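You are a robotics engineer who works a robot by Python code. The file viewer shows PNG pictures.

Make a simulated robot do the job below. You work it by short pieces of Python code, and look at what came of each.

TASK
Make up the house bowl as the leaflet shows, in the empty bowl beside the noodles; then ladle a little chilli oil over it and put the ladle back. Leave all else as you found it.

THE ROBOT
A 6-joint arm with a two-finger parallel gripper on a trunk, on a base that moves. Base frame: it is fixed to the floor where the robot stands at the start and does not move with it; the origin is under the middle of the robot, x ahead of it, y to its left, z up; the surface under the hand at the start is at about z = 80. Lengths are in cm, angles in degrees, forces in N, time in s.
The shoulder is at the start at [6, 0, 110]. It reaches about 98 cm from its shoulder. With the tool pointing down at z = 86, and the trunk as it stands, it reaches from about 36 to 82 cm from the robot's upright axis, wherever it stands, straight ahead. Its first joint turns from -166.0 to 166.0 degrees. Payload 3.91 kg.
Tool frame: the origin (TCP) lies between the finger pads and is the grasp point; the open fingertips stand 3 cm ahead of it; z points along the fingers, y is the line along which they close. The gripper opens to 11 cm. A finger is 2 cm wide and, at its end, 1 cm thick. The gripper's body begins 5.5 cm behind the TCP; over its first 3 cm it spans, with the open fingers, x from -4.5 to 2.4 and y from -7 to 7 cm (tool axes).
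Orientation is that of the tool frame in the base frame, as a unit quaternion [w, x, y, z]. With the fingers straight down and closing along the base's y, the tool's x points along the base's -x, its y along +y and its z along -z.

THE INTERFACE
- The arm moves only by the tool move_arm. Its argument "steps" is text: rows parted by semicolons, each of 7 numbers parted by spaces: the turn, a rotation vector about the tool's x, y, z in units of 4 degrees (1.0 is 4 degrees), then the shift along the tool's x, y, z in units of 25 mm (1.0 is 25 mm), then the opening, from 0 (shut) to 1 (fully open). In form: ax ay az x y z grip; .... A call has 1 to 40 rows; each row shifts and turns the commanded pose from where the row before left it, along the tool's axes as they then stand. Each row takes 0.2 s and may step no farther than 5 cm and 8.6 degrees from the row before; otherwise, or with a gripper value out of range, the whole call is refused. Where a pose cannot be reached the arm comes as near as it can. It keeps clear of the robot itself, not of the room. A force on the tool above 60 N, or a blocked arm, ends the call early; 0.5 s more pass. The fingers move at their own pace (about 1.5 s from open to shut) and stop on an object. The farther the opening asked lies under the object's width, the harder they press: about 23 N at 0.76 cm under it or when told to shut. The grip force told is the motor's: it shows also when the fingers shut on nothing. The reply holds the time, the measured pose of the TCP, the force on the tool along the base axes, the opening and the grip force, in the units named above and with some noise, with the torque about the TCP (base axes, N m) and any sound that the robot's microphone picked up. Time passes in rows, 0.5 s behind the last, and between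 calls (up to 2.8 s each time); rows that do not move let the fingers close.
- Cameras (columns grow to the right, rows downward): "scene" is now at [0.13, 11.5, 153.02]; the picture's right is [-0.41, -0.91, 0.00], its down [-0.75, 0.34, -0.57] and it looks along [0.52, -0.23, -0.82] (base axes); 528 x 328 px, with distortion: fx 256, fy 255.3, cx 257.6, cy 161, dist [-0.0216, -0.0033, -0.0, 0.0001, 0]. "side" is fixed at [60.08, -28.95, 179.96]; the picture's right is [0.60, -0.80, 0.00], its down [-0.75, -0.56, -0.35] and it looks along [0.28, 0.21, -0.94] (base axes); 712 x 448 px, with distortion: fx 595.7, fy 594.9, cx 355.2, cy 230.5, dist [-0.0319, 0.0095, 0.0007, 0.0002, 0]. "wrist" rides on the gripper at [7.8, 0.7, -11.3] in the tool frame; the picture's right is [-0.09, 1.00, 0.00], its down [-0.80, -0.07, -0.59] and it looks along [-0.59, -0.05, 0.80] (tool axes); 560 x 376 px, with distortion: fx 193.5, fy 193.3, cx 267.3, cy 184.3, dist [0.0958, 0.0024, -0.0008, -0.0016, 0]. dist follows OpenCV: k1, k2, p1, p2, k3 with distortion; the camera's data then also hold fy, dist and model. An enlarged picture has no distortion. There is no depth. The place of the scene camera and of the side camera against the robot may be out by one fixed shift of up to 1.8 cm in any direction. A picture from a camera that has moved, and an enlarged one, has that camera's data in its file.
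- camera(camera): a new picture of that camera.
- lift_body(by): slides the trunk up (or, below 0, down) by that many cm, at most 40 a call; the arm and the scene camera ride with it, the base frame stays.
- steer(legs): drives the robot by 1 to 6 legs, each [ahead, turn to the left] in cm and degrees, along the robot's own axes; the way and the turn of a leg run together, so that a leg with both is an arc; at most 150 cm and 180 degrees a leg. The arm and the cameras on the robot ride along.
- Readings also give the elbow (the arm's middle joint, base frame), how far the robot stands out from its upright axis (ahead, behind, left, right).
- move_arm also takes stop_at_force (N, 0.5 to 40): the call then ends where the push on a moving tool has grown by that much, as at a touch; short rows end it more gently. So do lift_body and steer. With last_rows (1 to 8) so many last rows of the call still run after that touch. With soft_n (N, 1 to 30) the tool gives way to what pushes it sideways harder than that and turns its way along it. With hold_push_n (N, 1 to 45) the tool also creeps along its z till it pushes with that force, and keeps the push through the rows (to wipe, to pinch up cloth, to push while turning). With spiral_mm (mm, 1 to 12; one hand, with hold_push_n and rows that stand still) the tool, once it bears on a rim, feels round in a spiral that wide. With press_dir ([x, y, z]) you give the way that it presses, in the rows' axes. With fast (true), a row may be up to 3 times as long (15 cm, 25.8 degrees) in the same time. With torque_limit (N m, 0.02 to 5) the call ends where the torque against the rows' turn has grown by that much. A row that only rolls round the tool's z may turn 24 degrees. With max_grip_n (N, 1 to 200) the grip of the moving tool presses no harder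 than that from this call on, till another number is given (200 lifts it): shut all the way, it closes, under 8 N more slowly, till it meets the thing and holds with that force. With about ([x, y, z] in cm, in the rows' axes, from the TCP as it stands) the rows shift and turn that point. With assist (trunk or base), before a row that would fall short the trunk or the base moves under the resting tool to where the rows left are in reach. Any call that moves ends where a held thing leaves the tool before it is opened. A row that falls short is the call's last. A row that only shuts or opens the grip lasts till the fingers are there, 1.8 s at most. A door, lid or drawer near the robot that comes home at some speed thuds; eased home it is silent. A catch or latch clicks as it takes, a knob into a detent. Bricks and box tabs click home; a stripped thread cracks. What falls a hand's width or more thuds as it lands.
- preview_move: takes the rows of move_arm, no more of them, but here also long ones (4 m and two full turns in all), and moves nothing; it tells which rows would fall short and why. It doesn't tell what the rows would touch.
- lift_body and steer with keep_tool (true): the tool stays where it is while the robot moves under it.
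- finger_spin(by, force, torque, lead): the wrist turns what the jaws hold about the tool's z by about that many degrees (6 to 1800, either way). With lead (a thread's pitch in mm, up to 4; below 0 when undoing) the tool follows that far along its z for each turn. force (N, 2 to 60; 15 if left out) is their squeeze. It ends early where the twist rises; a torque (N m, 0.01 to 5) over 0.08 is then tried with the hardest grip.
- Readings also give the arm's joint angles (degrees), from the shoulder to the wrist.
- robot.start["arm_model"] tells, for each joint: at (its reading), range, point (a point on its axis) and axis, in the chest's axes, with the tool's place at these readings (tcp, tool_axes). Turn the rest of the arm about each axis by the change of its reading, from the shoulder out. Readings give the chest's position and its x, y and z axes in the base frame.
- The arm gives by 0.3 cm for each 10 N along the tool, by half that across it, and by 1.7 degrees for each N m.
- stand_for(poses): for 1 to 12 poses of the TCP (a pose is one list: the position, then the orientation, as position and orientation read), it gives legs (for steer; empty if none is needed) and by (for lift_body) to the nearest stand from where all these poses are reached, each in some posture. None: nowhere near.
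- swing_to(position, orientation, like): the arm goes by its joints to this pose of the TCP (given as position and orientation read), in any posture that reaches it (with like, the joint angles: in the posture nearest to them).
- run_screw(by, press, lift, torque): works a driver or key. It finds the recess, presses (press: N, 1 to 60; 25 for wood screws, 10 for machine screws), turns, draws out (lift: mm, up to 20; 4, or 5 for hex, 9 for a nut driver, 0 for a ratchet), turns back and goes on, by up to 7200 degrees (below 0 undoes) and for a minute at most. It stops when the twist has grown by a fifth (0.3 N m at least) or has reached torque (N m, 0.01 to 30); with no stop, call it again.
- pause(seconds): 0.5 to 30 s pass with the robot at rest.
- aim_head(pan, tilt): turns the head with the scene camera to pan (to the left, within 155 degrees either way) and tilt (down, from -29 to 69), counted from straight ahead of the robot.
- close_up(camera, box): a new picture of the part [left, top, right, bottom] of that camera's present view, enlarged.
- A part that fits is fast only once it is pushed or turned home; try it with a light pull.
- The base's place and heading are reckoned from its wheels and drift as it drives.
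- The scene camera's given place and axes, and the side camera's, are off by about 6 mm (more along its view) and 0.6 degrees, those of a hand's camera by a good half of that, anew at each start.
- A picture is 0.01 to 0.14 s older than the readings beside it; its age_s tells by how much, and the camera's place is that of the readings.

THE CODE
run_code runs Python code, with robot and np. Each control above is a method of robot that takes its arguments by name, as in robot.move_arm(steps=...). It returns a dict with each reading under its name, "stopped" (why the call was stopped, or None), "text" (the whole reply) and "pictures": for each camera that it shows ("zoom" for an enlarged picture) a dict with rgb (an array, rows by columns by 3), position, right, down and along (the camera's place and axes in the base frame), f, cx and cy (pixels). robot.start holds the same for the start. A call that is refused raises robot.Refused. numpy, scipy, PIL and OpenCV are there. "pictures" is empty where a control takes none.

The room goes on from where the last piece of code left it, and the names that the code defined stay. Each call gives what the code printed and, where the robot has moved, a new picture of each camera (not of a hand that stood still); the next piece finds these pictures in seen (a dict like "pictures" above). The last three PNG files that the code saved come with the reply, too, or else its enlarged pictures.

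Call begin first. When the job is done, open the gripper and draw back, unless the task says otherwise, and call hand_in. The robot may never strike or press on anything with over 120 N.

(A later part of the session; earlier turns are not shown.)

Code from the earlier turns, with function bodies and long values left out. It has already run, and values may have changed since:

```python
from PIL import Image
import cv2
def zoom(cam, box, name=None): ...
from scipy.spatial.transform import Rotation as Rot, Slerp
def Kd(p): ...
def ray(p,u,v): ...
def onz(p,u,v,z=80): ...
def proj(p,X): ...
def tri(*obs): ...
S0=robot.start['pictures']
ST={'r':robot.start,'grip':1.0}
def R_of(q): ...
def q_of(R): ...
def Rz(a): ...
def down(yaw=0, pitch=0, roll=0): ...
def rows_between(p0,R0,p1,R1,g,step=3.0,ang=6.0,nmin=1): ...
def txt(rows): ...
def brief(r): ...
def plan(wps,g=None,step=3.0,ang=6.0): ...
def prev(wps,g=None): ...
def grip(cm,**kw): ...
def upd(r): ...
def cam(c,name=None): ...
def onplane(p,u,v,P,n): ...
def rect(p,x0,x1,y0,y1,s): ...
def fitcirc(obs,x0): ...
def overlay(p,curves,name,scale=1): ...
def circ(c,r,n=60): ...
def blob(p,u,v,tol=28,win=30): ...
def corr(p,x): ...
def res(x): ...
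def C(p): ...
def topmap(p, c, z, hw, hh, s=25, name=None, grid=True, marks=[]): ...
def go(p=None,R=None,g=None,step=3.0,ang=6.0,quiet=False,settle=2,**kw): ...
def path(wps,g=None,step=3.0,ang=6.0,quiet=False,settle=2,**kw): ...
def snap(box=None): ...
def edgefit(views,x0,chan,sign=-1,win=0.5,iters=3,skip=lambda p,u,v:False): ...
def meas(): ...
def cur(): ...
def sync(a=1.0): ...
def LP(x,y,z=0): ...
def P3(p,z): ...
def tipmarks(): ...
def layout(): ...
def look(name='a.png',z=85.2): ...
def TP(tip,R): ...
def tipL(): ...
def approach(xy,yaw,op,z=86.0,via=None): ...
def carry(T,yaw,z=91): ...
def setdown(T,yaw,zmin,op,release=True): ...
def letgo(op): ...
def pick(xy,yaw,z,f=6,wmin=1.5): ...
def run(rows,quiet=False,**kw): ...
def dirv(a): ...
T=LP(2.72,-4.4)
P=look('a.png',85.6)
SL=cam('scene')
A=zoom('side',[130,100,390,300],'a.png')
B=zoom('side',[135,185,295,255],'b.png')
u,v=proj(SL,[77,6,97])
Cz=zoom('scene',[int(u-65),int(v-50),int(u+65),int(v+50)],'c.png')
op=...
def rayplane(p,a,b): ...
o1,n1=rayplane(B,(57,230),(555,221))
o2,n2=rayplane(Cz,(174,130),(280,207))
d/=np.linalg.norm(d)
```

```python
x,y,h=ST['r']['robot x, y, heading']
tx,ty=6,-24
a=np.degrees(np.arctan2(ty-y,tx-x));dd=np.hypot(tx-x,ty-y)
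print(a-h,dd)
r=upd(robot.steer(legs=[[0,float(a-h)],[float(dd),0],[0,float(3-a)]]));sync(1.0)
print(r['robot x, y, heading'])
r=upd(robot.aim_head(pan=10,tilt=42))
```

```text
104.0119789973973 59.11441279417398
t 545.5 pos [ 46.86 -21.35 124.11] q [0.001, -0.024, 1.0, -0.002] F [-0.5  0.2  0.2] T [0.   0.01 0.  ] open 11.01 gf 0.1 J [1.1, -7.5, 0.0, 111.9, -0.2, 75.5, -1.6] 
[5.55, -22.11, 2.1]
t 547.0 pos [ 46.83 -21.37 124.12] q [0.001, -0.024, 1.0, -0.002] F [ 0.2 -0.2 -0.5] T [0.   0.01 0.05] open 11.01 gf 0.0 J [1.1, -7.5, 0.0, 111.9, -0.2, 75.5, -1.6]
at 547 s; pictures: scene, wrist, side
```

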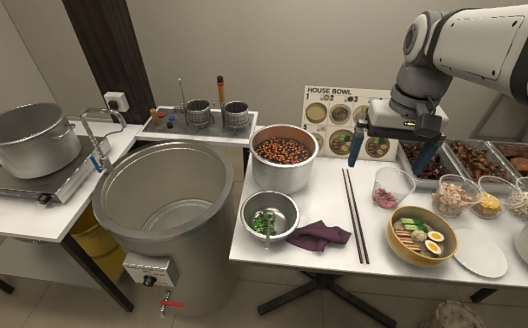

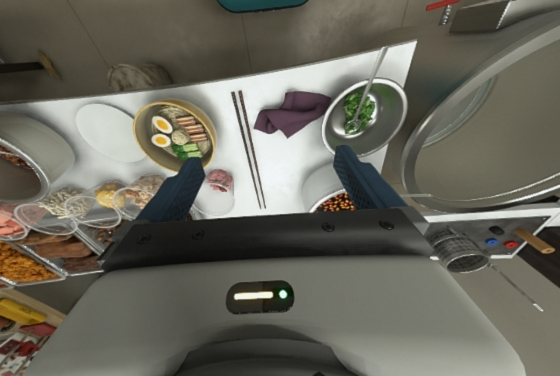

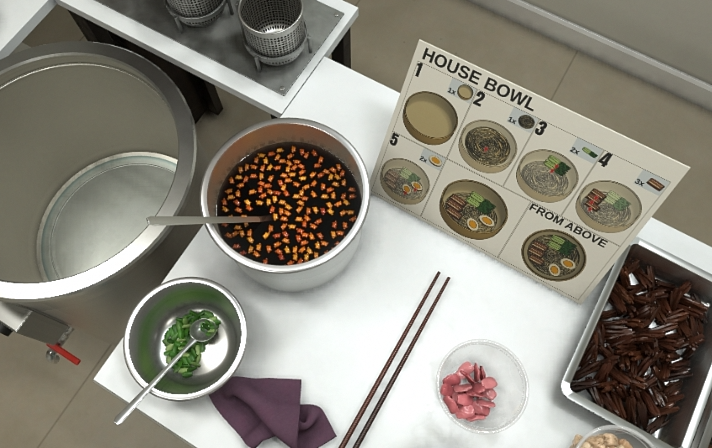

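```python
r=go([59,-44,106],down(0,0));Q1=snap()
r=go([57,-34,106],down(-30,0));Q2=snap()
bw3,e,n=edgefit([Q1[1],Q2[1]],[59.9,-44.7,88.7,9.45],2,win=1.5,iters=4);print('bowl',bw3,e,n)
r=path([([57,-25,118],down(0,0)),([69,7,116],down(0,0))]);H1=snap()
r=go([62,-3,113],down(40,10));H2=snap()
r=path([([64,5,118],down(0,5)),([66,16,116],down(-60,5))]);H3=snap()
Image.fromarray(H1[1]['rgb']).save('a.png');Image.fromarray(H2[1]['rgb']).save('b.png');Image.fromarray(H3[1]['rgb']).save('c.png')
```

```text
t 549.7 pos [ 58.94 -44.02 106.05] q [0.0, 0.002, 1.0, 0.0] F [0.1 0.  0.3] T [ 0.   -0.06  0.02] open 11.01 gf 0.0 J [27.0, 24.5, 0.0, 100.8, 0.1, 54.6, -24.8] 
t 551.3 pos [ 56.77 -34.12 106.04] q [-0.001, 0.26, 0.966, 0.001] F [ 0.3 -0.4  0.3] T [ 0.    0.   -0.03] open 11.01 gf 0.1 J [17.1, 17.9, 0.0, 111.1, 0.1, 51.0, 15.0] 
bowl [ 59.01 -45.23  88.74   9.47] 0.00783669738960402 132
t 555.5 pos [ 69.03   7.12 115.83] q [0.002, -0.001, 1.0, -0.002] F [ 0.  -0.8 -0.9] T [0.02 0.01 0.  ] open 11.01 gf 0.0 J [-24.9, 37.5, 0.0, 62.9, -0.3, 79.4, 26.9] 
t 557.4 pos [ 61.97  -2.92 112.94] q [0.081, -0.342, 0.936, 0.028] F [ 0.1 -0.1  1.5] T [ 0.04  0.01 -0.01] open 11.01 gf 0.0 J [-17.2, 18.2, 0.0, 99.1, 4.4, 53.6, -23.2] 
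t 561.4 pos [ 65.79  16.09 116.11] q [0.036, 0.499, 0.865, -0.023] F [ 0.8  1.1 -1.4] T [-0.02 -0.01  0.  ] open 11.01 gf 0.0 J [-34.3, 41.9, 0.0, 55.2, -4.9, 83.6, 96.9]
at 561 s; pictures: scene, wrist, side, a.png, b.png, c.png
```

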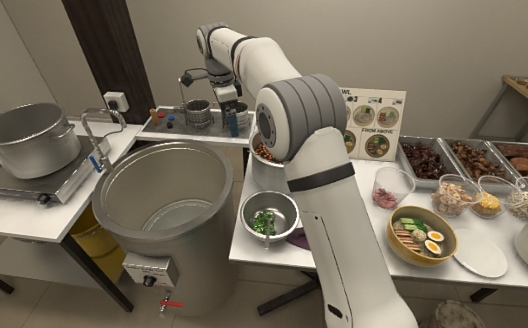

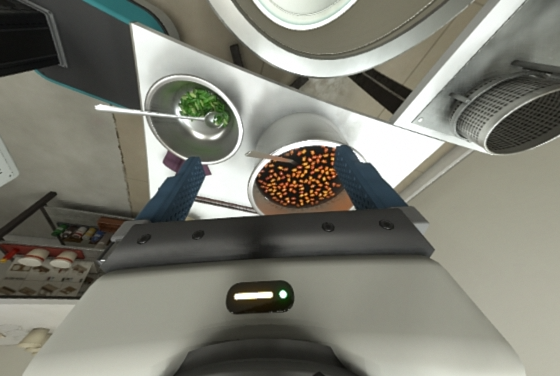

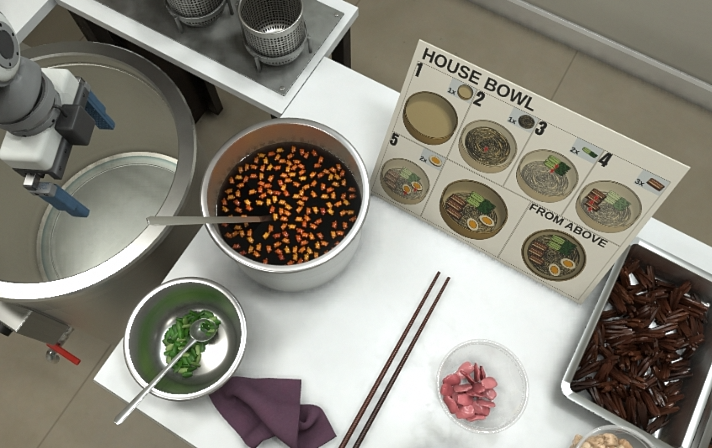

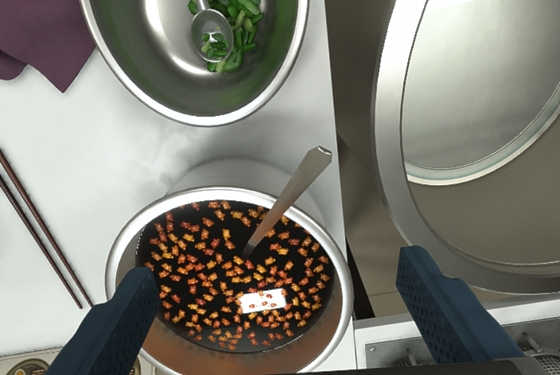

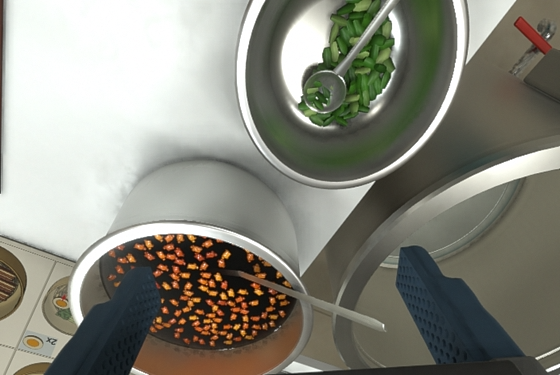

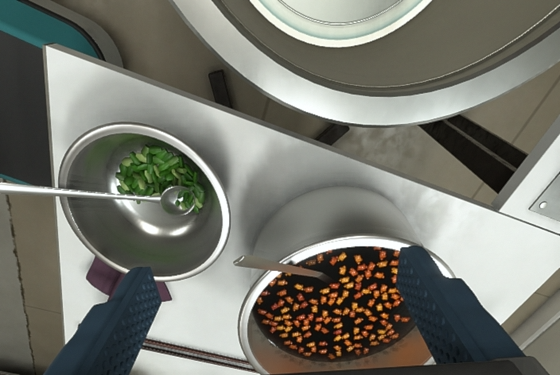

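```python
BC2=np.array([59.01,-45.23,0])
def crop(p,box,s=5):
    im=p['rgb'][box[1]:box[3],box[0]:box[2]]
    im=np.ascontiguousarray(cv2.resize(im,None,fx=s,fy=s,interpolation=cv2.INTER_CUBIC))
    for u in range((box[0]//20+1)*20,box[2],20):
        cv2.putText(im,str(u),(int((u-box[0]+.5)*s)-12,12),0,0.4,(255,0,255),1)
        for v in range((box[1]//20+1)*20,box[3],20): cv2.circle(im,(int((u-box[0]+.5)*s),int((v-box[1]+.5)*s)),2,(0,0,255),-1)
    for v in range((box[1]//20+1)*20,box[3],20): cv2.putText(im,str(v),(0,int((v-box[1]+.5)*s)+4),0,0.4,(255,0,255),1)
    return im
Image.fromarray(crop(H1[1],[220,130,350,270])).save('a.png')
Image.fromarray(crop(H2[1],[215,250,400,345])).save('b.png')
Image.fromarray(crop(H3[1],[220,235,350,300],6)).save('c.png')
```

```text
at 561 s; pictures: a.png, b.png, c.png
```

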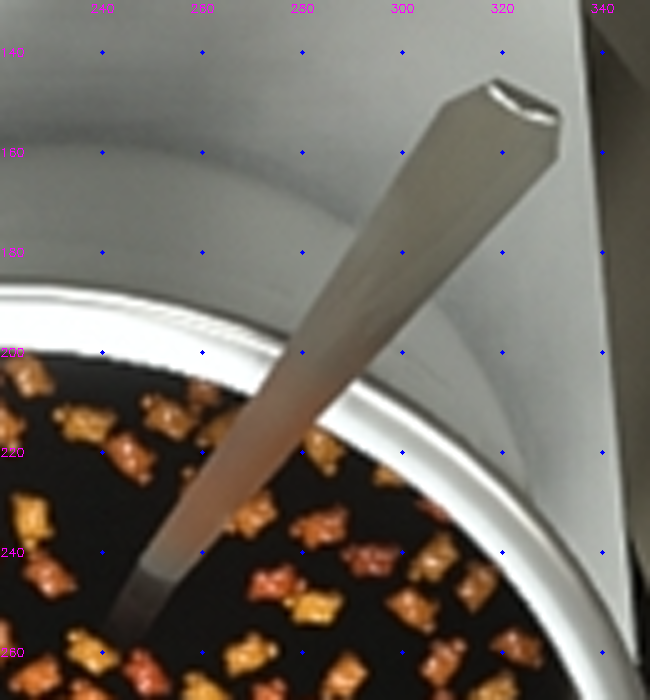

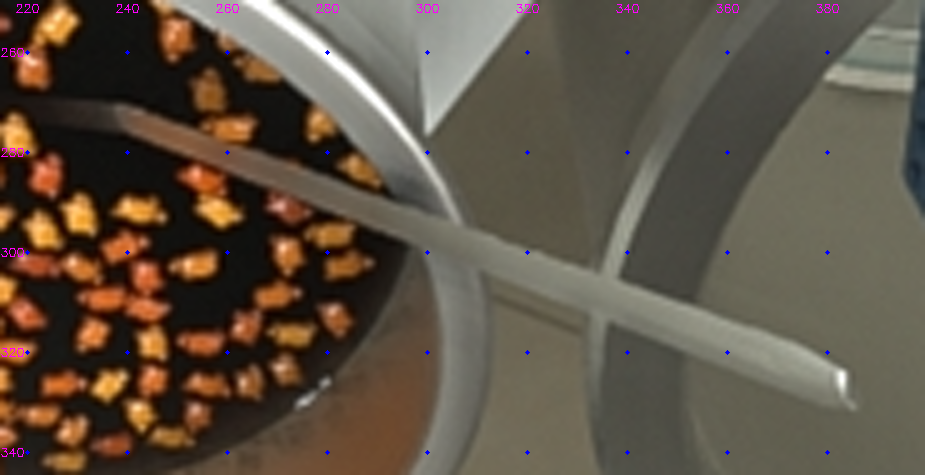

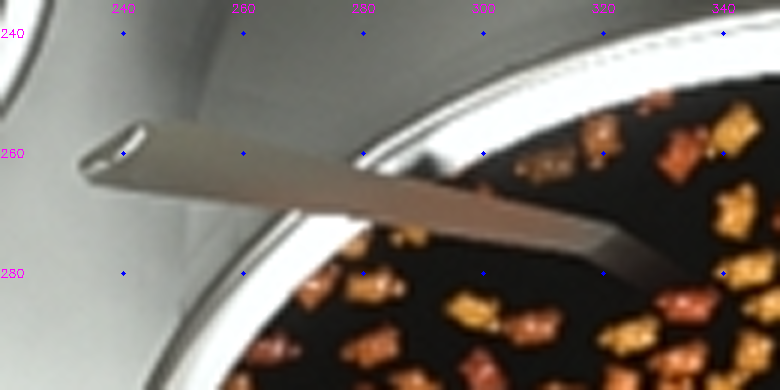

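```python
tipH,e=tri((H1[1],324.5,149.5),(H2[1],384,327),(H3[1],238,259));print('tip',tipH,e)
ent,e=tri((H1[1],251.5,244.5),(H2[1],239,273),(H3[1],319.5,275.5));print('entry',ent,e)
dH=(ent-tipH);print(np.linalg.norm(dH));dH/=np.linalg.norm(dH);az=np.degrees(np.arctan2(dH[1],dH[0]));sl=np.degrees(np.arcsin(-dH[2]));print(dH,az,sl)
cL,e1_=tri((H1[1],317.5,146.5),(H2[1],383,323),(H3[1],232.5,262.5));cR,e2_=tri((H1[1],331.5,153.5),(H2[1],385.5,331),(H3[1],243.5,255.5));print(cL,cR,e1_,e2_,cR-cL)
op=fitcirc([(H1[1],[(106,280),(220,187),(354,300),(135,215),(300,210),(330,358)]),(H2[1],[(67,290),(175,221),(313,315),(100,240),(260,243),(290,368)]),(H3[1],[(239,325),(360,236),(275,260),(250,365)])],[82.5,2,96,13]);print('rim',op)
overlay(H1[1],[circ(op[0][:3],op[0][3],90),np.array([tipH+dH*t for t in range(0,36)])],'a.png',1.5);
```

```text
tip [ 65.71  10.4  103.89] [0.08 0.09 0.03]
entry [78.09  3.59 89.67] [0.1  0.05 0.06]
20.051517141893566
[ 0.62 -0.34 -0.71] -28.81964584753395 45.19136933920269
[ 65.45   9.97 103.92] [ 65.96  10.84 103.9 ] [0.07 0.07 0.05] [0.07 0.09 0.02] [ 0.51  0.87 -0.02]
rim (array([82.72,  1.22, 95.92, 13.19]), np.float64(0.1504493920522624))
at 561 s; pictures: a.png
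```

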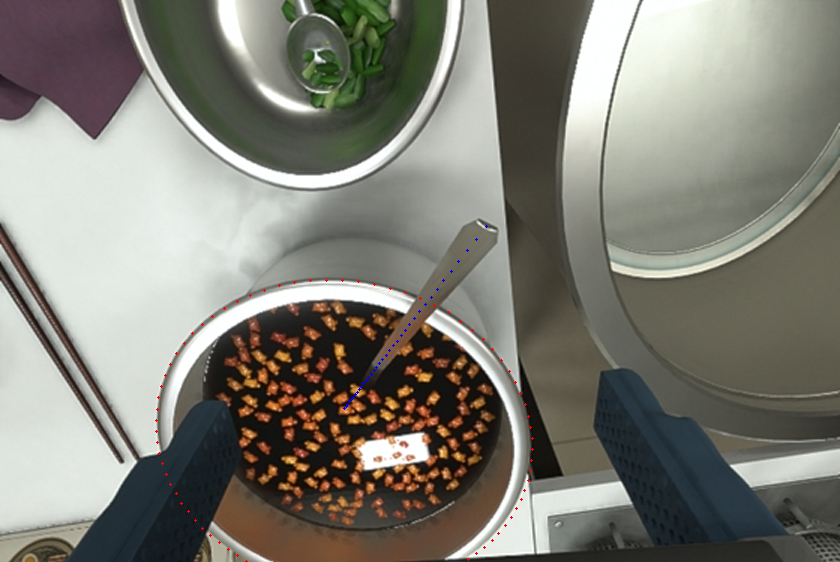

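```python
def RL(az,sl,roll=0):
    a,s=np.radians([az,sl]); z=np.array([np.cos(a)*np.cos(s),np.sin(a)*np.cos(s),-np.sin(s)])
    x=np.array([np.sin(a),-np.cos(a),0]); y=np.cross(z,x)
    return Rot.from_matrix(np.c_[x,y,z])*Rot.from_euler('z',roll,degrees=True)
RG=RL(az,sl); PG=tipH+3.5*dH
pre=PG-10*dH
prev([([60,13,120],down(20,10)),(pre,RG),(PG,RG),(PG+[0,0,20],RG),([54,-25,118],RL(-75,45))])
r=path([([60,13,120],down(20,10)),(pre,RG)],g=3.2/11)
P=snap([170,60,370,215])
overlay(P[1],[np.array([tipH+dH*t for t in np.arange(0,20,0.5)])],'a.png',1.5);
```

```text
every row is in reach
t 567.1 pos [ 61.52  12.58 108.47] q [0.196, -0.471, 0.795, -0.328] F [0.  0.4 0.4] T [-0.04  0.03  0.01] open 3.28 gf 0.0 J [-45.9, 31.3, 0.0, 95.5, -55.7, 56.2, 20.7]
at 567 s; pictures: scene, wrist, side, a.png
```

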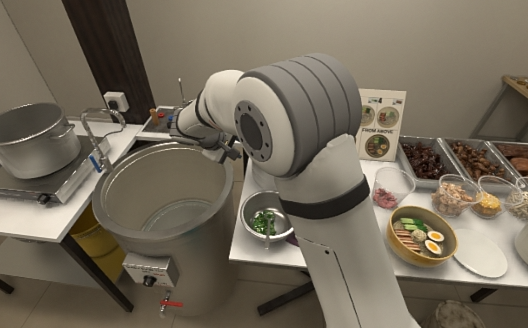

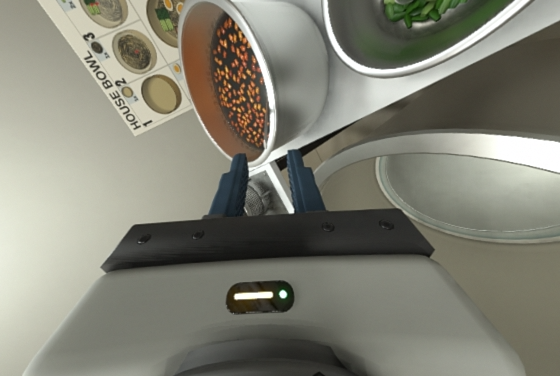

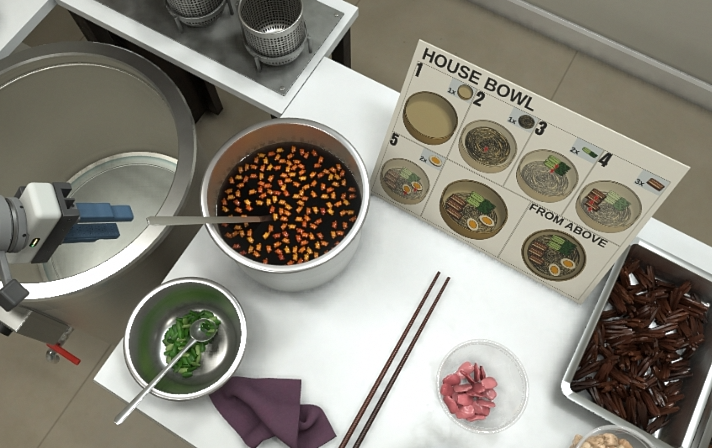

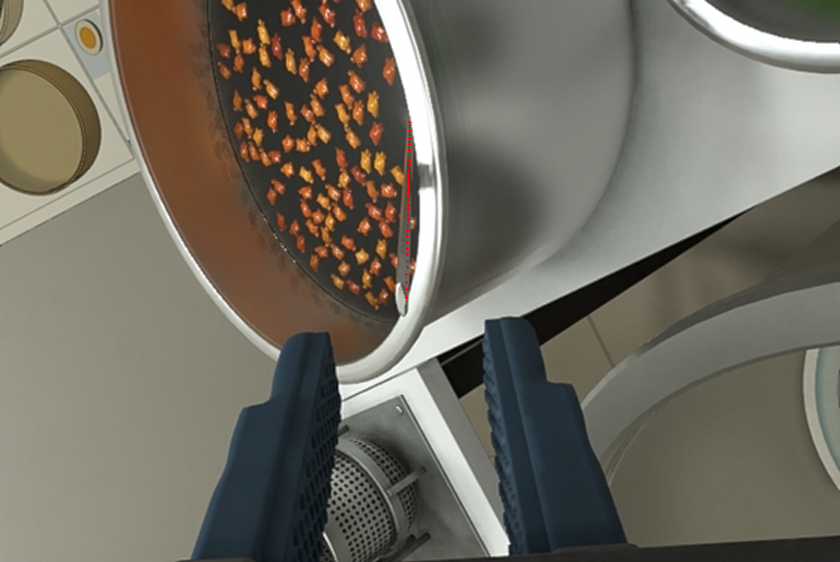

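```python
r=go(PG+RG.apply([0,-0.08,0]),RG,step=0.6,stop_at_force=2.5)
if not r['stopped']: r=go(PG+RG.apply([0,-0.08,0]),RG)
P=snap([200,70,340,215])
p,R=meas()
overlay(P[1],[np.array([p+R.apply([0,0,t]) for t in np.arange(-4,20,0.5)])],'a.png',1.5);
zoom('side',[60,160,240,280],'b.png');
```

```text
t 571.7 pos [ 67.91   9.07 101.53] q [0.196, -0.471, 0.795, -0.328] F [0.3 0.1 0.4] T [0.01 0.02 0.01] open 3.28 gf 0.1 J [-38.9, 39.5, 0.0, 93.4, -62.0, 48.5, 23.7] 
t 572.3 pos [ 67.93   9.08 101.5 ] q [0.196, -0.471, 0.795, -0.328] F [ 0.9 -0.3 -1. ] T [ 0.04  0.   -0.02] open 3.28 gf 0.1 J [-38.9, 39.5, 0.0, 93.4, -62.0, 48.5, 23.7]
at 572 s; pictures: scene, wrist, side, a.png, b.png
```

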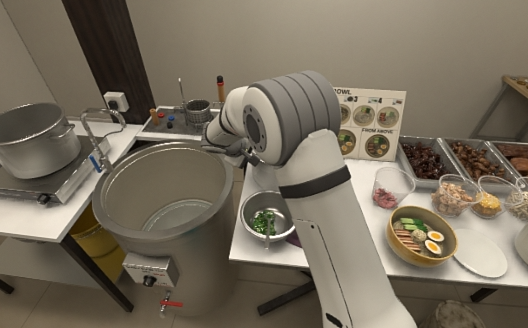

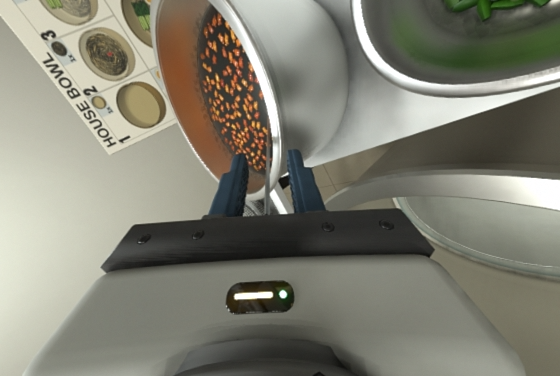

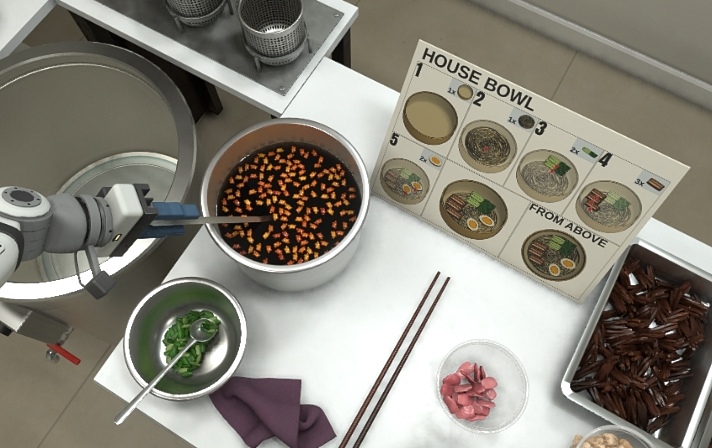

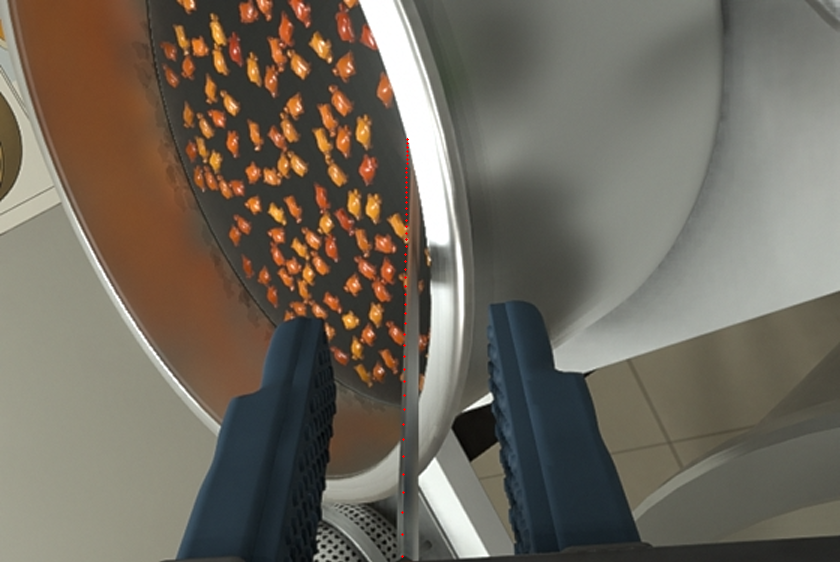

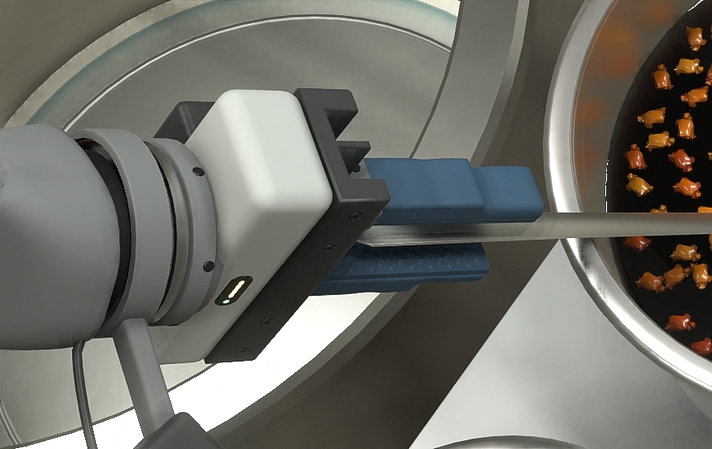

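```python
F0=np.array(robot.pause(seconds=1.5)['wrist_force'])
r=grip(1.0,max_grip_n=200)
r=grip(0)
r=upd(robot.pause(seconds=1.0))
PG0,RG0=meas(); PGc=cur()[0]
r=go(PGc+[0,0,3],RG,step=0.4,settle=3)
r=upd(robot.pause(seconds=1.0))
r=go(PGc+[0,0,6],RG,step=0.4,settle=3)
zoom('side',[180,120,380,280],'a.png');
P=snap([200,20,360,160]);Image.fromarray(P[1]['rgb']).save('b.png')
```

```text
t 574.6 pos [ 68.     9.22 101.45] q [0.196, -0.471, 0.795, -0.328] F [-1.2 -0.9  0.6] T [ 0.01 -0.02  0.01] open 1.0 gf 0.1 J [-38.9, 39.6, 0.0, 93.3, -62.0, 48.5, 23.7] 
t 575.8 pos [ 68.04   9.22 101.47] q [0.193, -0.472, 0.797, -0.323] F [0.3 0.2 0.2] T [ 0.15  0.31 -0.03] open 0.29 gf 23.1 J [-38.8, 39.5, 0.0, 93.2, -61.2, 48.3, 22.9] 
t 576.9 pos [ 68.03   9.23 101.46] q [0.193, -0.472, 0.797, -0.323] F [ 0.5 -0.2  0.1] T [0.16 0.27 0.  ] open 0.28 gf 23.4 J [-38.8, 39.5, 0.0, 93.2, -61.2, 48.3, 22.9] 
t 579.5 pos [ 67.96   9.13 104.52] q [0.195, -0.472, 0.796, -0.326] F [ 0.1  0.4 -0.4] T [0.06 0.16 0.05] open 0.28 gf 22.8 J [-38.9, 36.9, 0.0, 92.5, -59.2, 50.1, 19.6] 
t 580.6 pos [ 67.94   9.13 104.49] q [0.194, -0.472, 0.796, -0.326] F [ 0.   0.6 -1. ] T [0.06 0.13 0.02] open 0.3 gf 23.0 J [-38.9, 36.9, 0.0, 92.5, -59.1, 50.1, 19.5] 
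t 582.9 pos [ 67.81   9.26 107.58] q [0.195, -0.471, 0.795, -0.329] F [-0.1 -0.6 -0.5] T [ 0.05  0.11 -0.03] open 0.28 gf 23.2 J [-39.0, 34.6, 0.0, 91.4, -57.4, 52.2, 16.3]
at 584 s; pictures: scene, wrist, side, a.png, b.png
```

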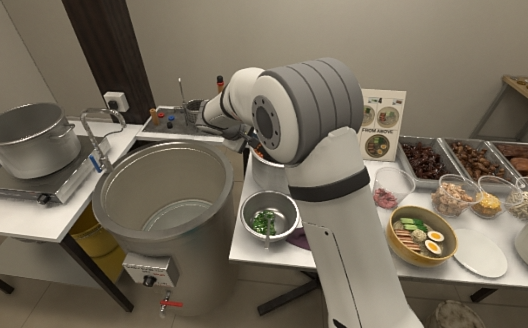

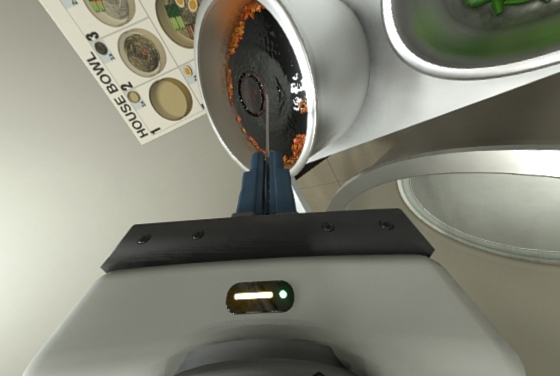

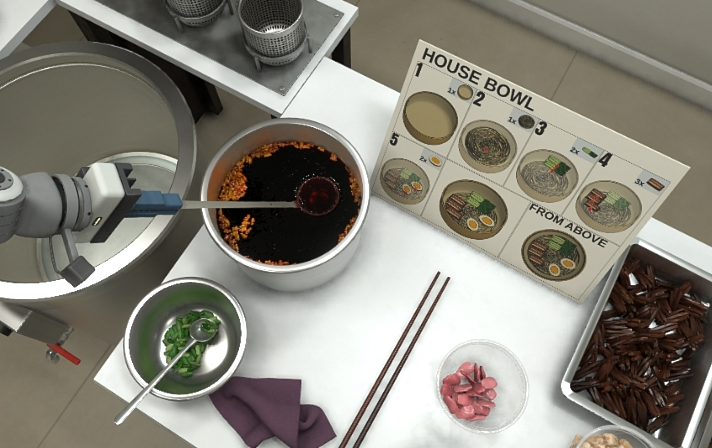

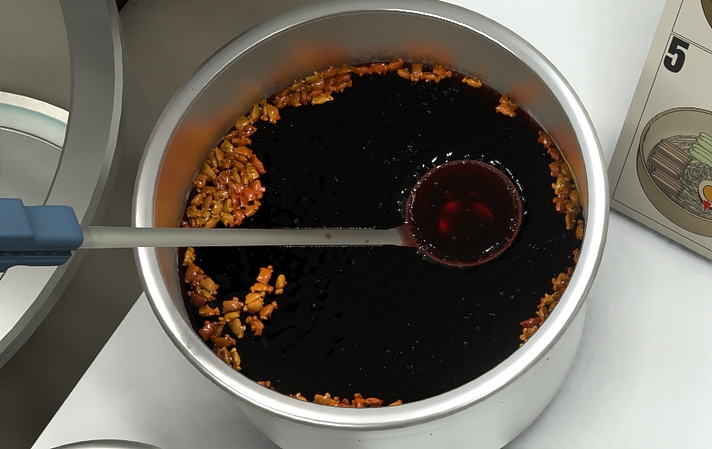

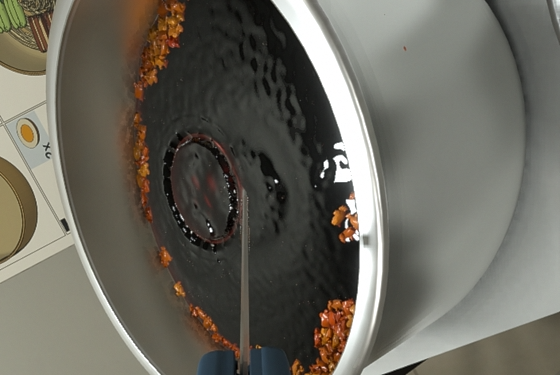

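```python
K0=P
r=go(PGc+[0,0,11],RG,step=0.25,settle=3)
r=upd(robot.pause(seconds=2.0))
K1s=zoom('side',[270,140,370,220],'a.png');
K1=snap([210,55,310,135]);Image.fromarray(K1[1]['rgb']).save('b.png')
```

```text
t 591.5 pos [ 67.91   9.23 112.6 ] q [0.196, -0.471, 0.795, -0.328] F [ 0.1 -0.1 -1.2] T [0.08 0.2  0.01] open 0.28 gf 22.9 J [-39.0, 31.3, 0.0, 88.5, -53.5, 55.7, 9.8] 
t 593.5 pos [ 67.91   9.22 112.59] q [0.196, -0.471, 0.795, -0.328] F [-0.1  0.2 -1.4] T [0.07 0.17 0.01] open 0.28 gf 23.0 J [-39.0, 31.3, 0.0, 88.5, -53.5, 55.7, 9.8]
at 594 s; pictures: scene, wrist, side, a.png, b.png
```

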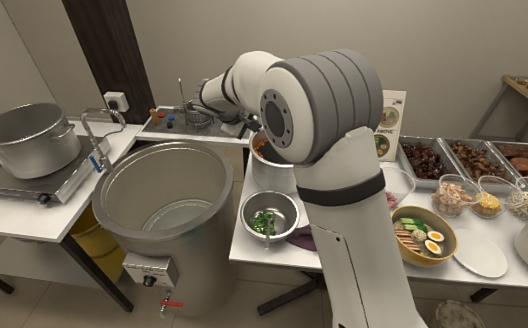

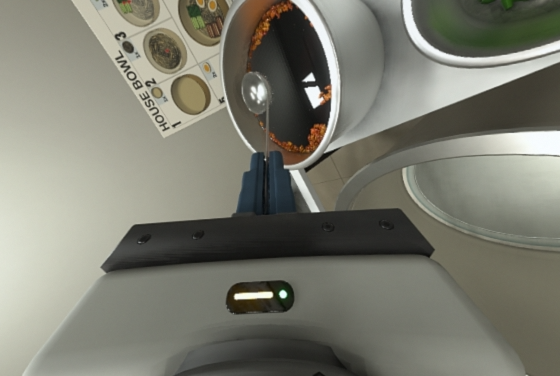

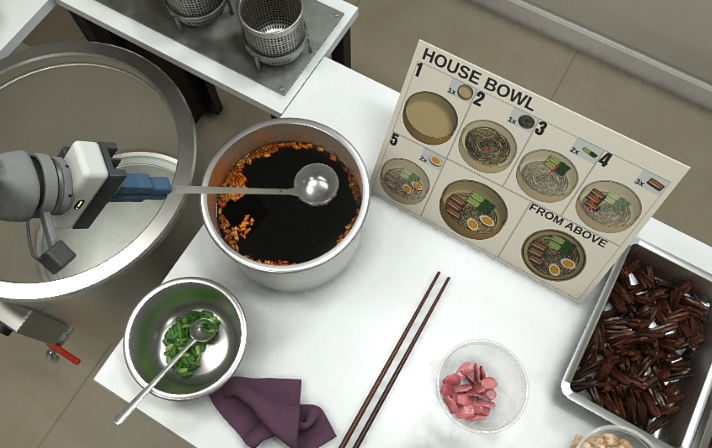

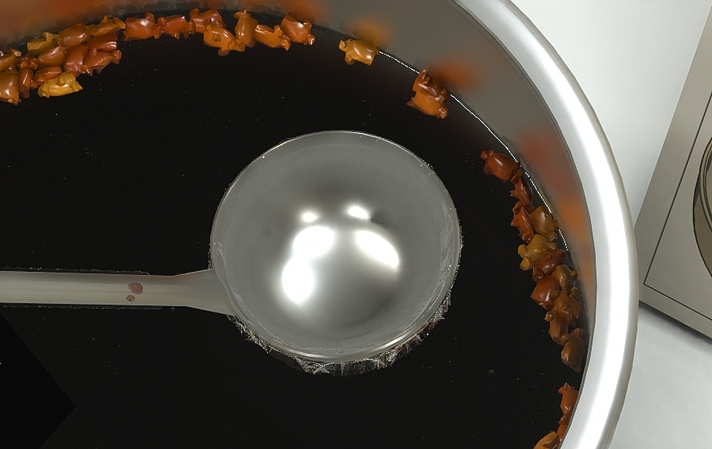

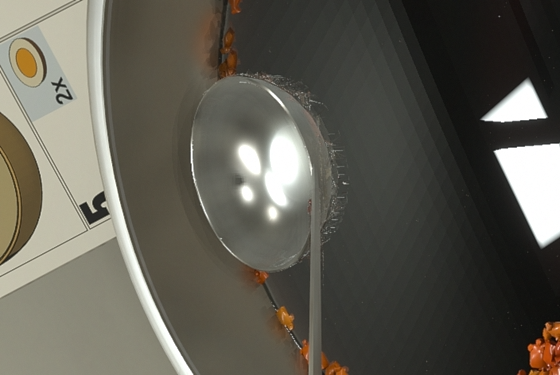

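```python
def ft(n=6,s=1.5):
    F=[];T=[]
    for i in range(n):
        r=robot.pause(seconds=s);F.append(r['wrist_force']);T.append(r['torque'])
    ST['r']=r
    F=np.array(F);T=np.array(T);print('F',F.mean(0).round(3).tolist(),F.std(0),'T',T.mean(0).round(3).tolist(),T.std(0).round(3).tolist());return F.mean(0),T.mean(0)
print(F0)
ft()
off=np.array([-0.65,-0.8,-0.3])
def SS(p): q=dict(p);q['position']=np.array(p['position'])+off;return q
cup=fitcirc([(SS(K1s),[(209,255),(461,240),(340,131),(335,362),(245,170),(430,170),(430,322),(250,325)]),(K1[1],[(191,150),(238,77),(270,271),(205,215),(290,115),(312,190),(205,100)])],[88,-2,95,3]);print(cup)
p,R=meas();print('cup in tool',R.inv().apply(cup[0][:3]-p))
overlay(K1[1],[circ(cup[0][:3],cup[0][3])],'b.png',1.5)
K2s=zoom('side',[280,150,360,215],'a.png');
```

```text
[ 0.7 -0.4 -0.4]
F [-0.067, 0.233, -1.633] [0.21 0.44 0.22] T [0.098, 0.147, -0.002] [0.015, 0.016, 0.013]
(array([87.2 , -1.2 , 94.18,  3.52]), np.float64(0.10371347430813459))
cup in tool [-0.05 -2.51 28.52]
at 603 s; pictures: scene, wrist, side, b.png, a.png
```

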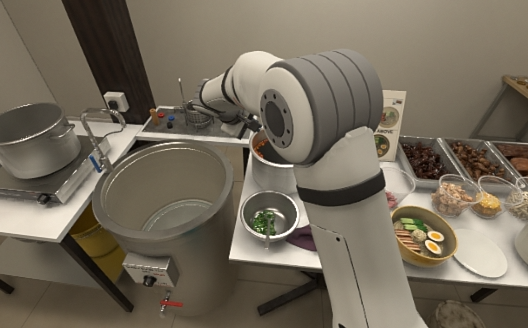

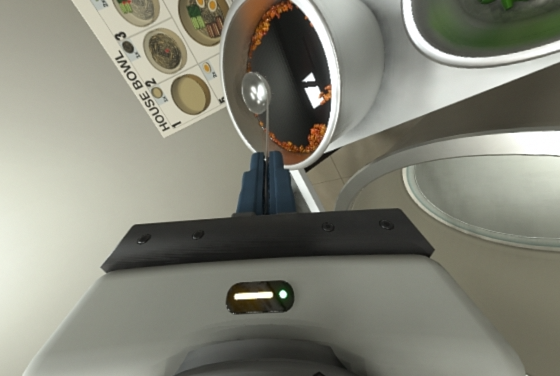

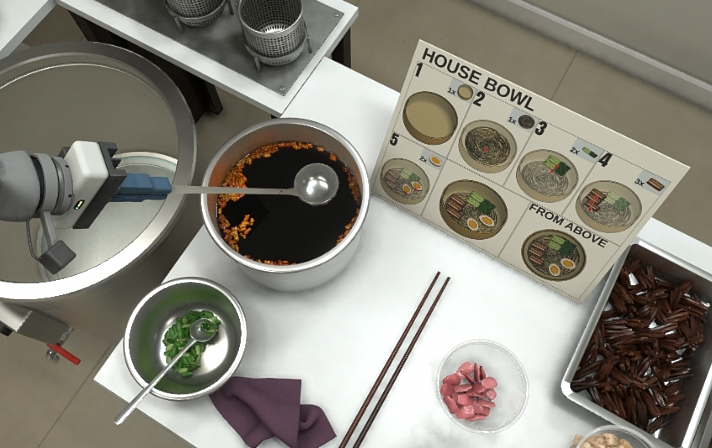

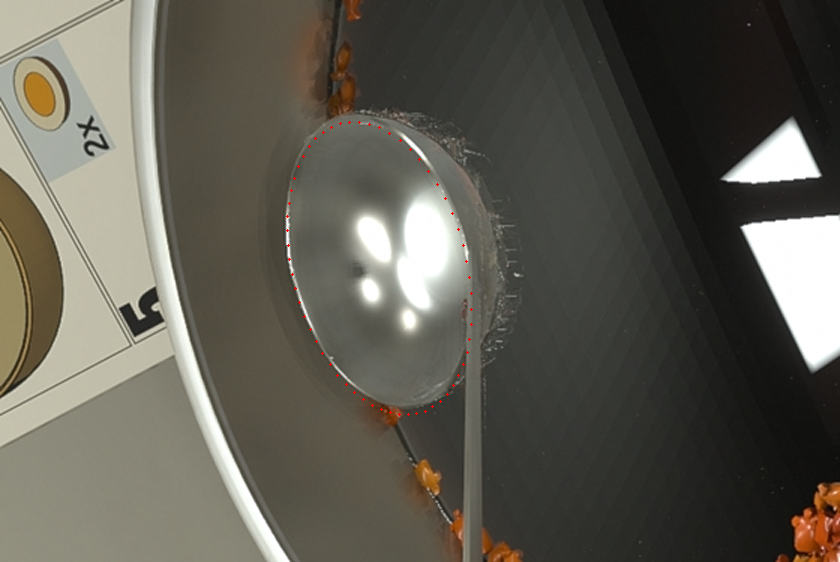

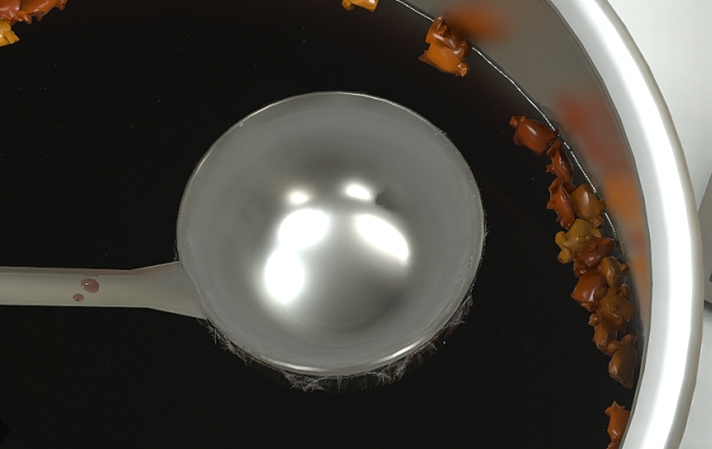

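```python
CUP=np.array([0,-2.5,28.5])
def cuppos(): p,R=meas();return p+R.apply(CUP)
r=go(PGc+[-1.5,0.8,18],RG,step=0.3,settle=3)
print(cuppos());ft(4)
def sidecup(name,h=38):
    u,v=proj(SS(S0['side']),cuppos());return zoom('side',[int(u-h*1.4),int(v-h),int(u+h*1.4),int(v+h)],name)
K3s=sidecup('a.png')
K3=snap([210,55,310,135]);Image.fromarray(K3[1]['rgb']).save('b.png')
```

```text
t 608.0 pos [ 66.58   9.83 119.54] q [0.196, -0.471, 0.795, -0.328] F [ 0.1  0.2 -1.3] T [ 0.1   0.14 -0.02] open 0.28 gf 23.2 J [-40.3, 27.3, 0.0, 83.9, -49.3, 62.0, 2.8] 
[ 85.82  -0.63 101.13]
F [0.075, 0.275, -0.975] [0.62 0.22 0.49] T [0.085, 0.175, 0.005] [0.015, 0.011, 0.022]
at 614 s; pictures: scene, wrist, side, a.png, b.png
```

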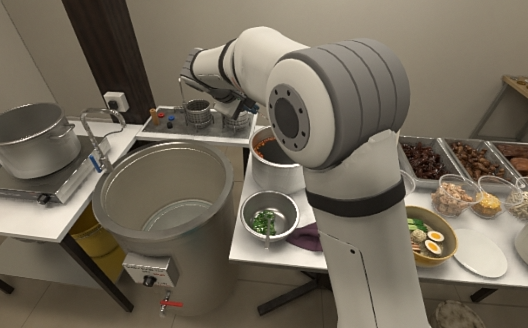

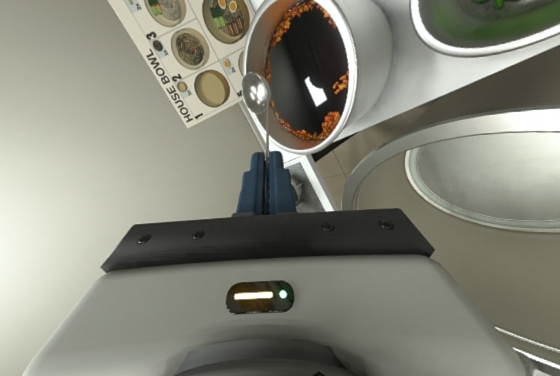

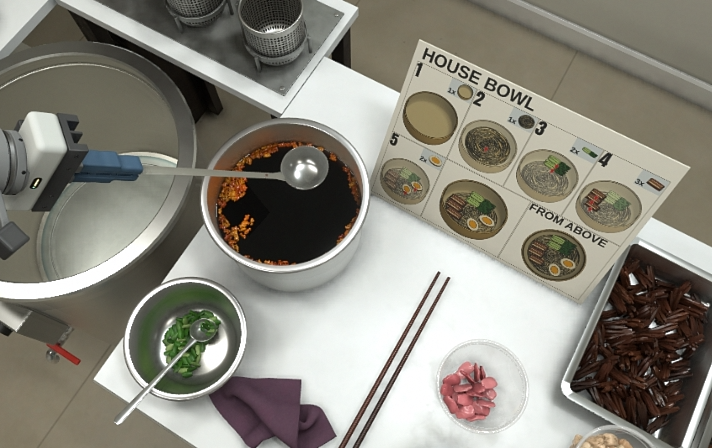

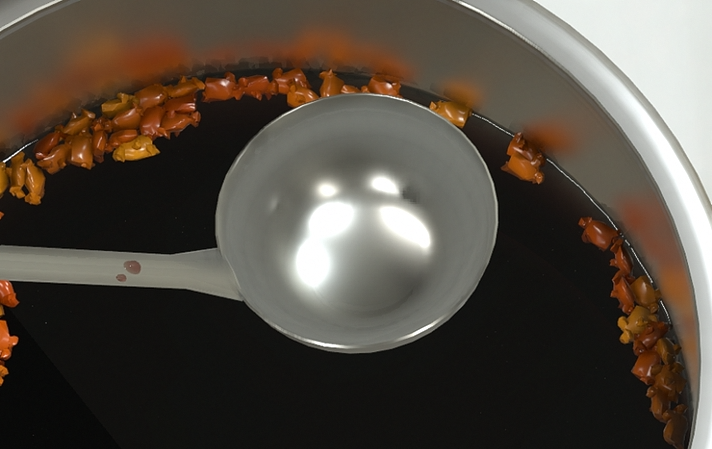

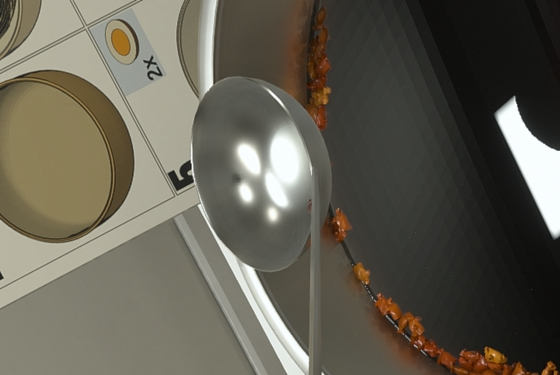

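```python
def gocup(c,R,**kw): return go(np.array(c,float)-R.apply(CUP),R,**kw)
ims=[]
def rec():
    z=sidecup(None,34);im=cv2.resize(z['rgb'],(474,299));im=np.ascontiguousarray(im)
    cv2.putText(im,'z=%.1f t=%.1f'%(cuppos()[2],ST['r']['time_s']),(5,20),0,0.6,(0,255,0),2);ims.append(im)
def sheet(name='a.png',n=3):
    L=ims+[np.zeros_like(ims[0])]*(-len(ims)%n)
    Image.fromarray(np.vstack([np.hstack(L[i:i+n]) for i in range(0,len(L),n)])).save(name)
cxy=[85.5,-0.4]
r=gocup(cxy+[94],RG,step=0.6,quiet=True)
for z in (91.5,90.2,89.2,88.0):
    r=gocup(cxy+[z],RG,step=0.25,settle=3); rec()
r=upd(robot.pause(seconds=2)); rec()
r=gocup(cxy+[87.0],RG,step=0.25,settle=3); rec()
sheet()
```

```text
t 619.6 pos [ 66.45  10.13 109.99] q [0.195, -0.471, 0.794, -0.33] F [ 0.  -0.8 -1. ] T [0.07 0.1  0.01] open 0.29 gf 23.2 J [-40.7, 32.4, 0.0, 91.1, -55.4, 54.7, 14.6] 
t 621.8 pos [ 66.47  10.35 108.65] q [0.194, -0.467, 0.797, -0.329] F [ 0.2  0.3 -1.6] T [ 0.08  0.17 -0.02] open 0.29 gf 23.0 J [-40.8, 33.5, 0.0, 91.4, -55.7, 54.2, 16.1] 
t 623.8 pos [ 66.33  10.25 107.68] q [0.194, -0.468, 0.797, -0.33] F [-0.5  0.1 -0.4] T [ 0.07  0.08 -0.01] open 0.29 gf 22.9 J [-40.7, 34.2, 0.0, 91.9, -56.5, 53.6, 17.3] 
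t 625.8 pos [ 66.31   9.95 106.4 ] q [0.194, -0.47, 0.796, -0.328] F [-1.4  0.3 -0.7] T [0.03 0.11 0.  ] open 0.29 gf 23.1 J [-40.6, 34.8, 0.0, 93.1, -57.6, 52.2, 18.7] 
t 628.1 pos [ 66.31   9.95 106.4 ] q [0.194, -0.47, 0.796, -0.328] F [-0.3  0.2 -0.5] T [0.07 0.08 0.  ] open 0.29 gf 22.7 J [-40.6, 34.8, 0.0, 93.1, -57.6, 52.2, 18.7] 
t 629.9 pos [ 66.34  10.03 105.4 ] q [0.194, -0.47, 0.797, -0.328] F [-0.1  0.2 -0.8] T [ 0.05  0.1  -0.02] open 0.29 gf 22.7 J [-40.7, 35.6, 0.0, 93.4, -58.3, 51.6, 20.0]
at 630 s; pictures: scene, wrist, side, a.png
```

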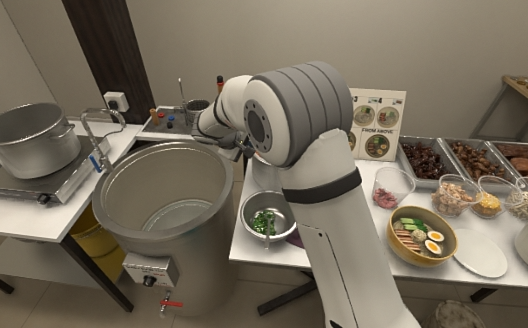

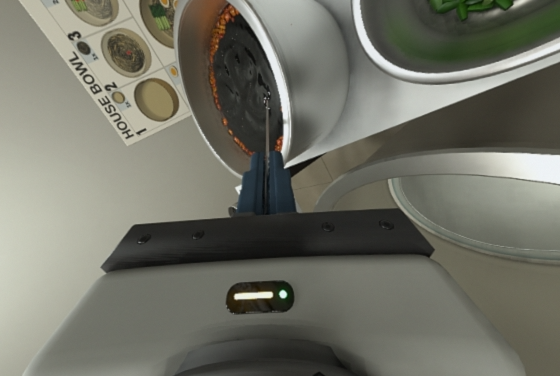

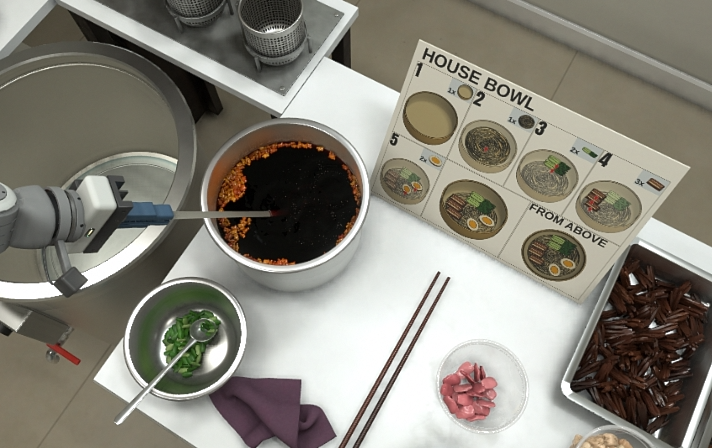

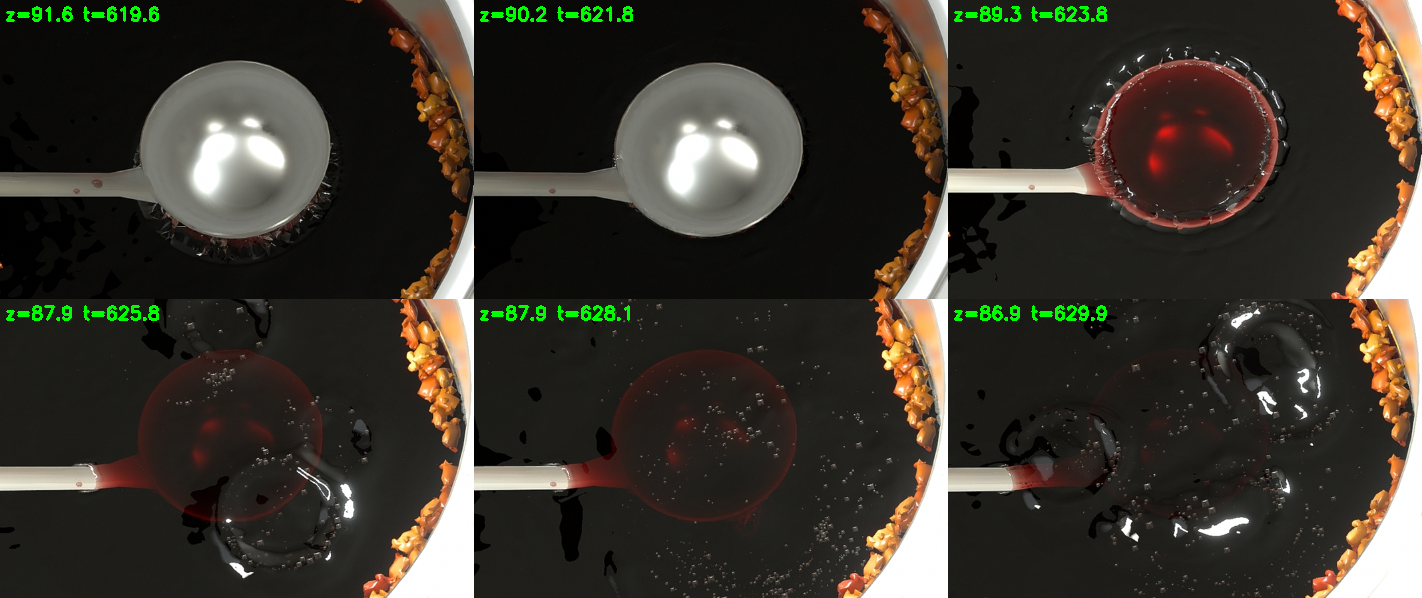

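```python
ims=[]
r=upd(robot.pause(seconds=2))
for z in (90.5,92,94,97):
    r=gocup(cxy+[z],RG,step=0.6,settle=0); rec()
r=upd(robot.pause(seconds=1)); rec()
ft(3); rec()
sheet()
K4=snap([210,55,310,135]);Image.fromarray(K4[1]['rgb']).save('b.png')
```

```text
t 635.2 pos [ 66.34  10.04 105.41] q [0.194, -0.47, 0.796, -0.328] F [-0.7  0.1 -0.3] T [0.05 0.12 0.03] open 0.29 gf 22.9 J [-40.7, 35.5, 0.0, 93.4, -58.4, 51.6, 20.0] 
t 637.2 pos [ 66.27  10.21 109.02] q [0.193, -0.47, 0.796, -0.328] F [ 1.  -0.8 -1. ] T [0.06 0.11 0.01] open 0.3 gf 23.3 J [-40.7, 33.0, 0.0, 91.6, -55.6, 54.0, 15.4] 
t 638.6 pos [ 66.43  10.31 110.38] q [0.193, -0.47, 0.796, -0.329] F [-0.1 -0.6 -2.3] T [ 0.15  0.2  -0.01] open 0.3 gf 23.0 J [-40.8, 32.2, 0.0, 90.6, -54.6, 55.2, 13.7] 
t 640.2 pos [ 66.4   10.27 112.48] q [0.194, -0.47, 0.796, -0.328] F [ 0.9 -0.2 -2.3] T [ 0.06  0.18 -0.04] open 0.3 gf 22.9 J [-40.7, 30.9, 0.0, 89.4, -53.3, 56.7, 11.2] 
t 641.7 pos [ 66.37  10.22 115.42] q [0.194, -0.47, 0.796, -0.328] F [-0.3 -0.2 -1. ] T [ 0.09  0.15 -0.01] open 0.3 gf 22.5 J [-40.8, 29.2, 0.0, 87.2, -51.4, 59.0, 7.7] 
t 642.7 pos [ 66.38  10.22 115.4 ] q [0.194, -0.47, 0.796, -0.328] F [ 0.5  0.1 -0.7] T [0.08 0.2  0.  ] open 0.3 gf 23.0 J [-40.8, 29.2, 0.0, 87.3, -51.4, 59.0, 7.7] 
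F [0.2, 0.167, -0.733] [0.59 0.45 0.17] T [0.083, 0.15, 0.017] [0.012, 0.024, 0.009]
at 647 s; pictures: scene, wrist, side, a.png, b.png
```

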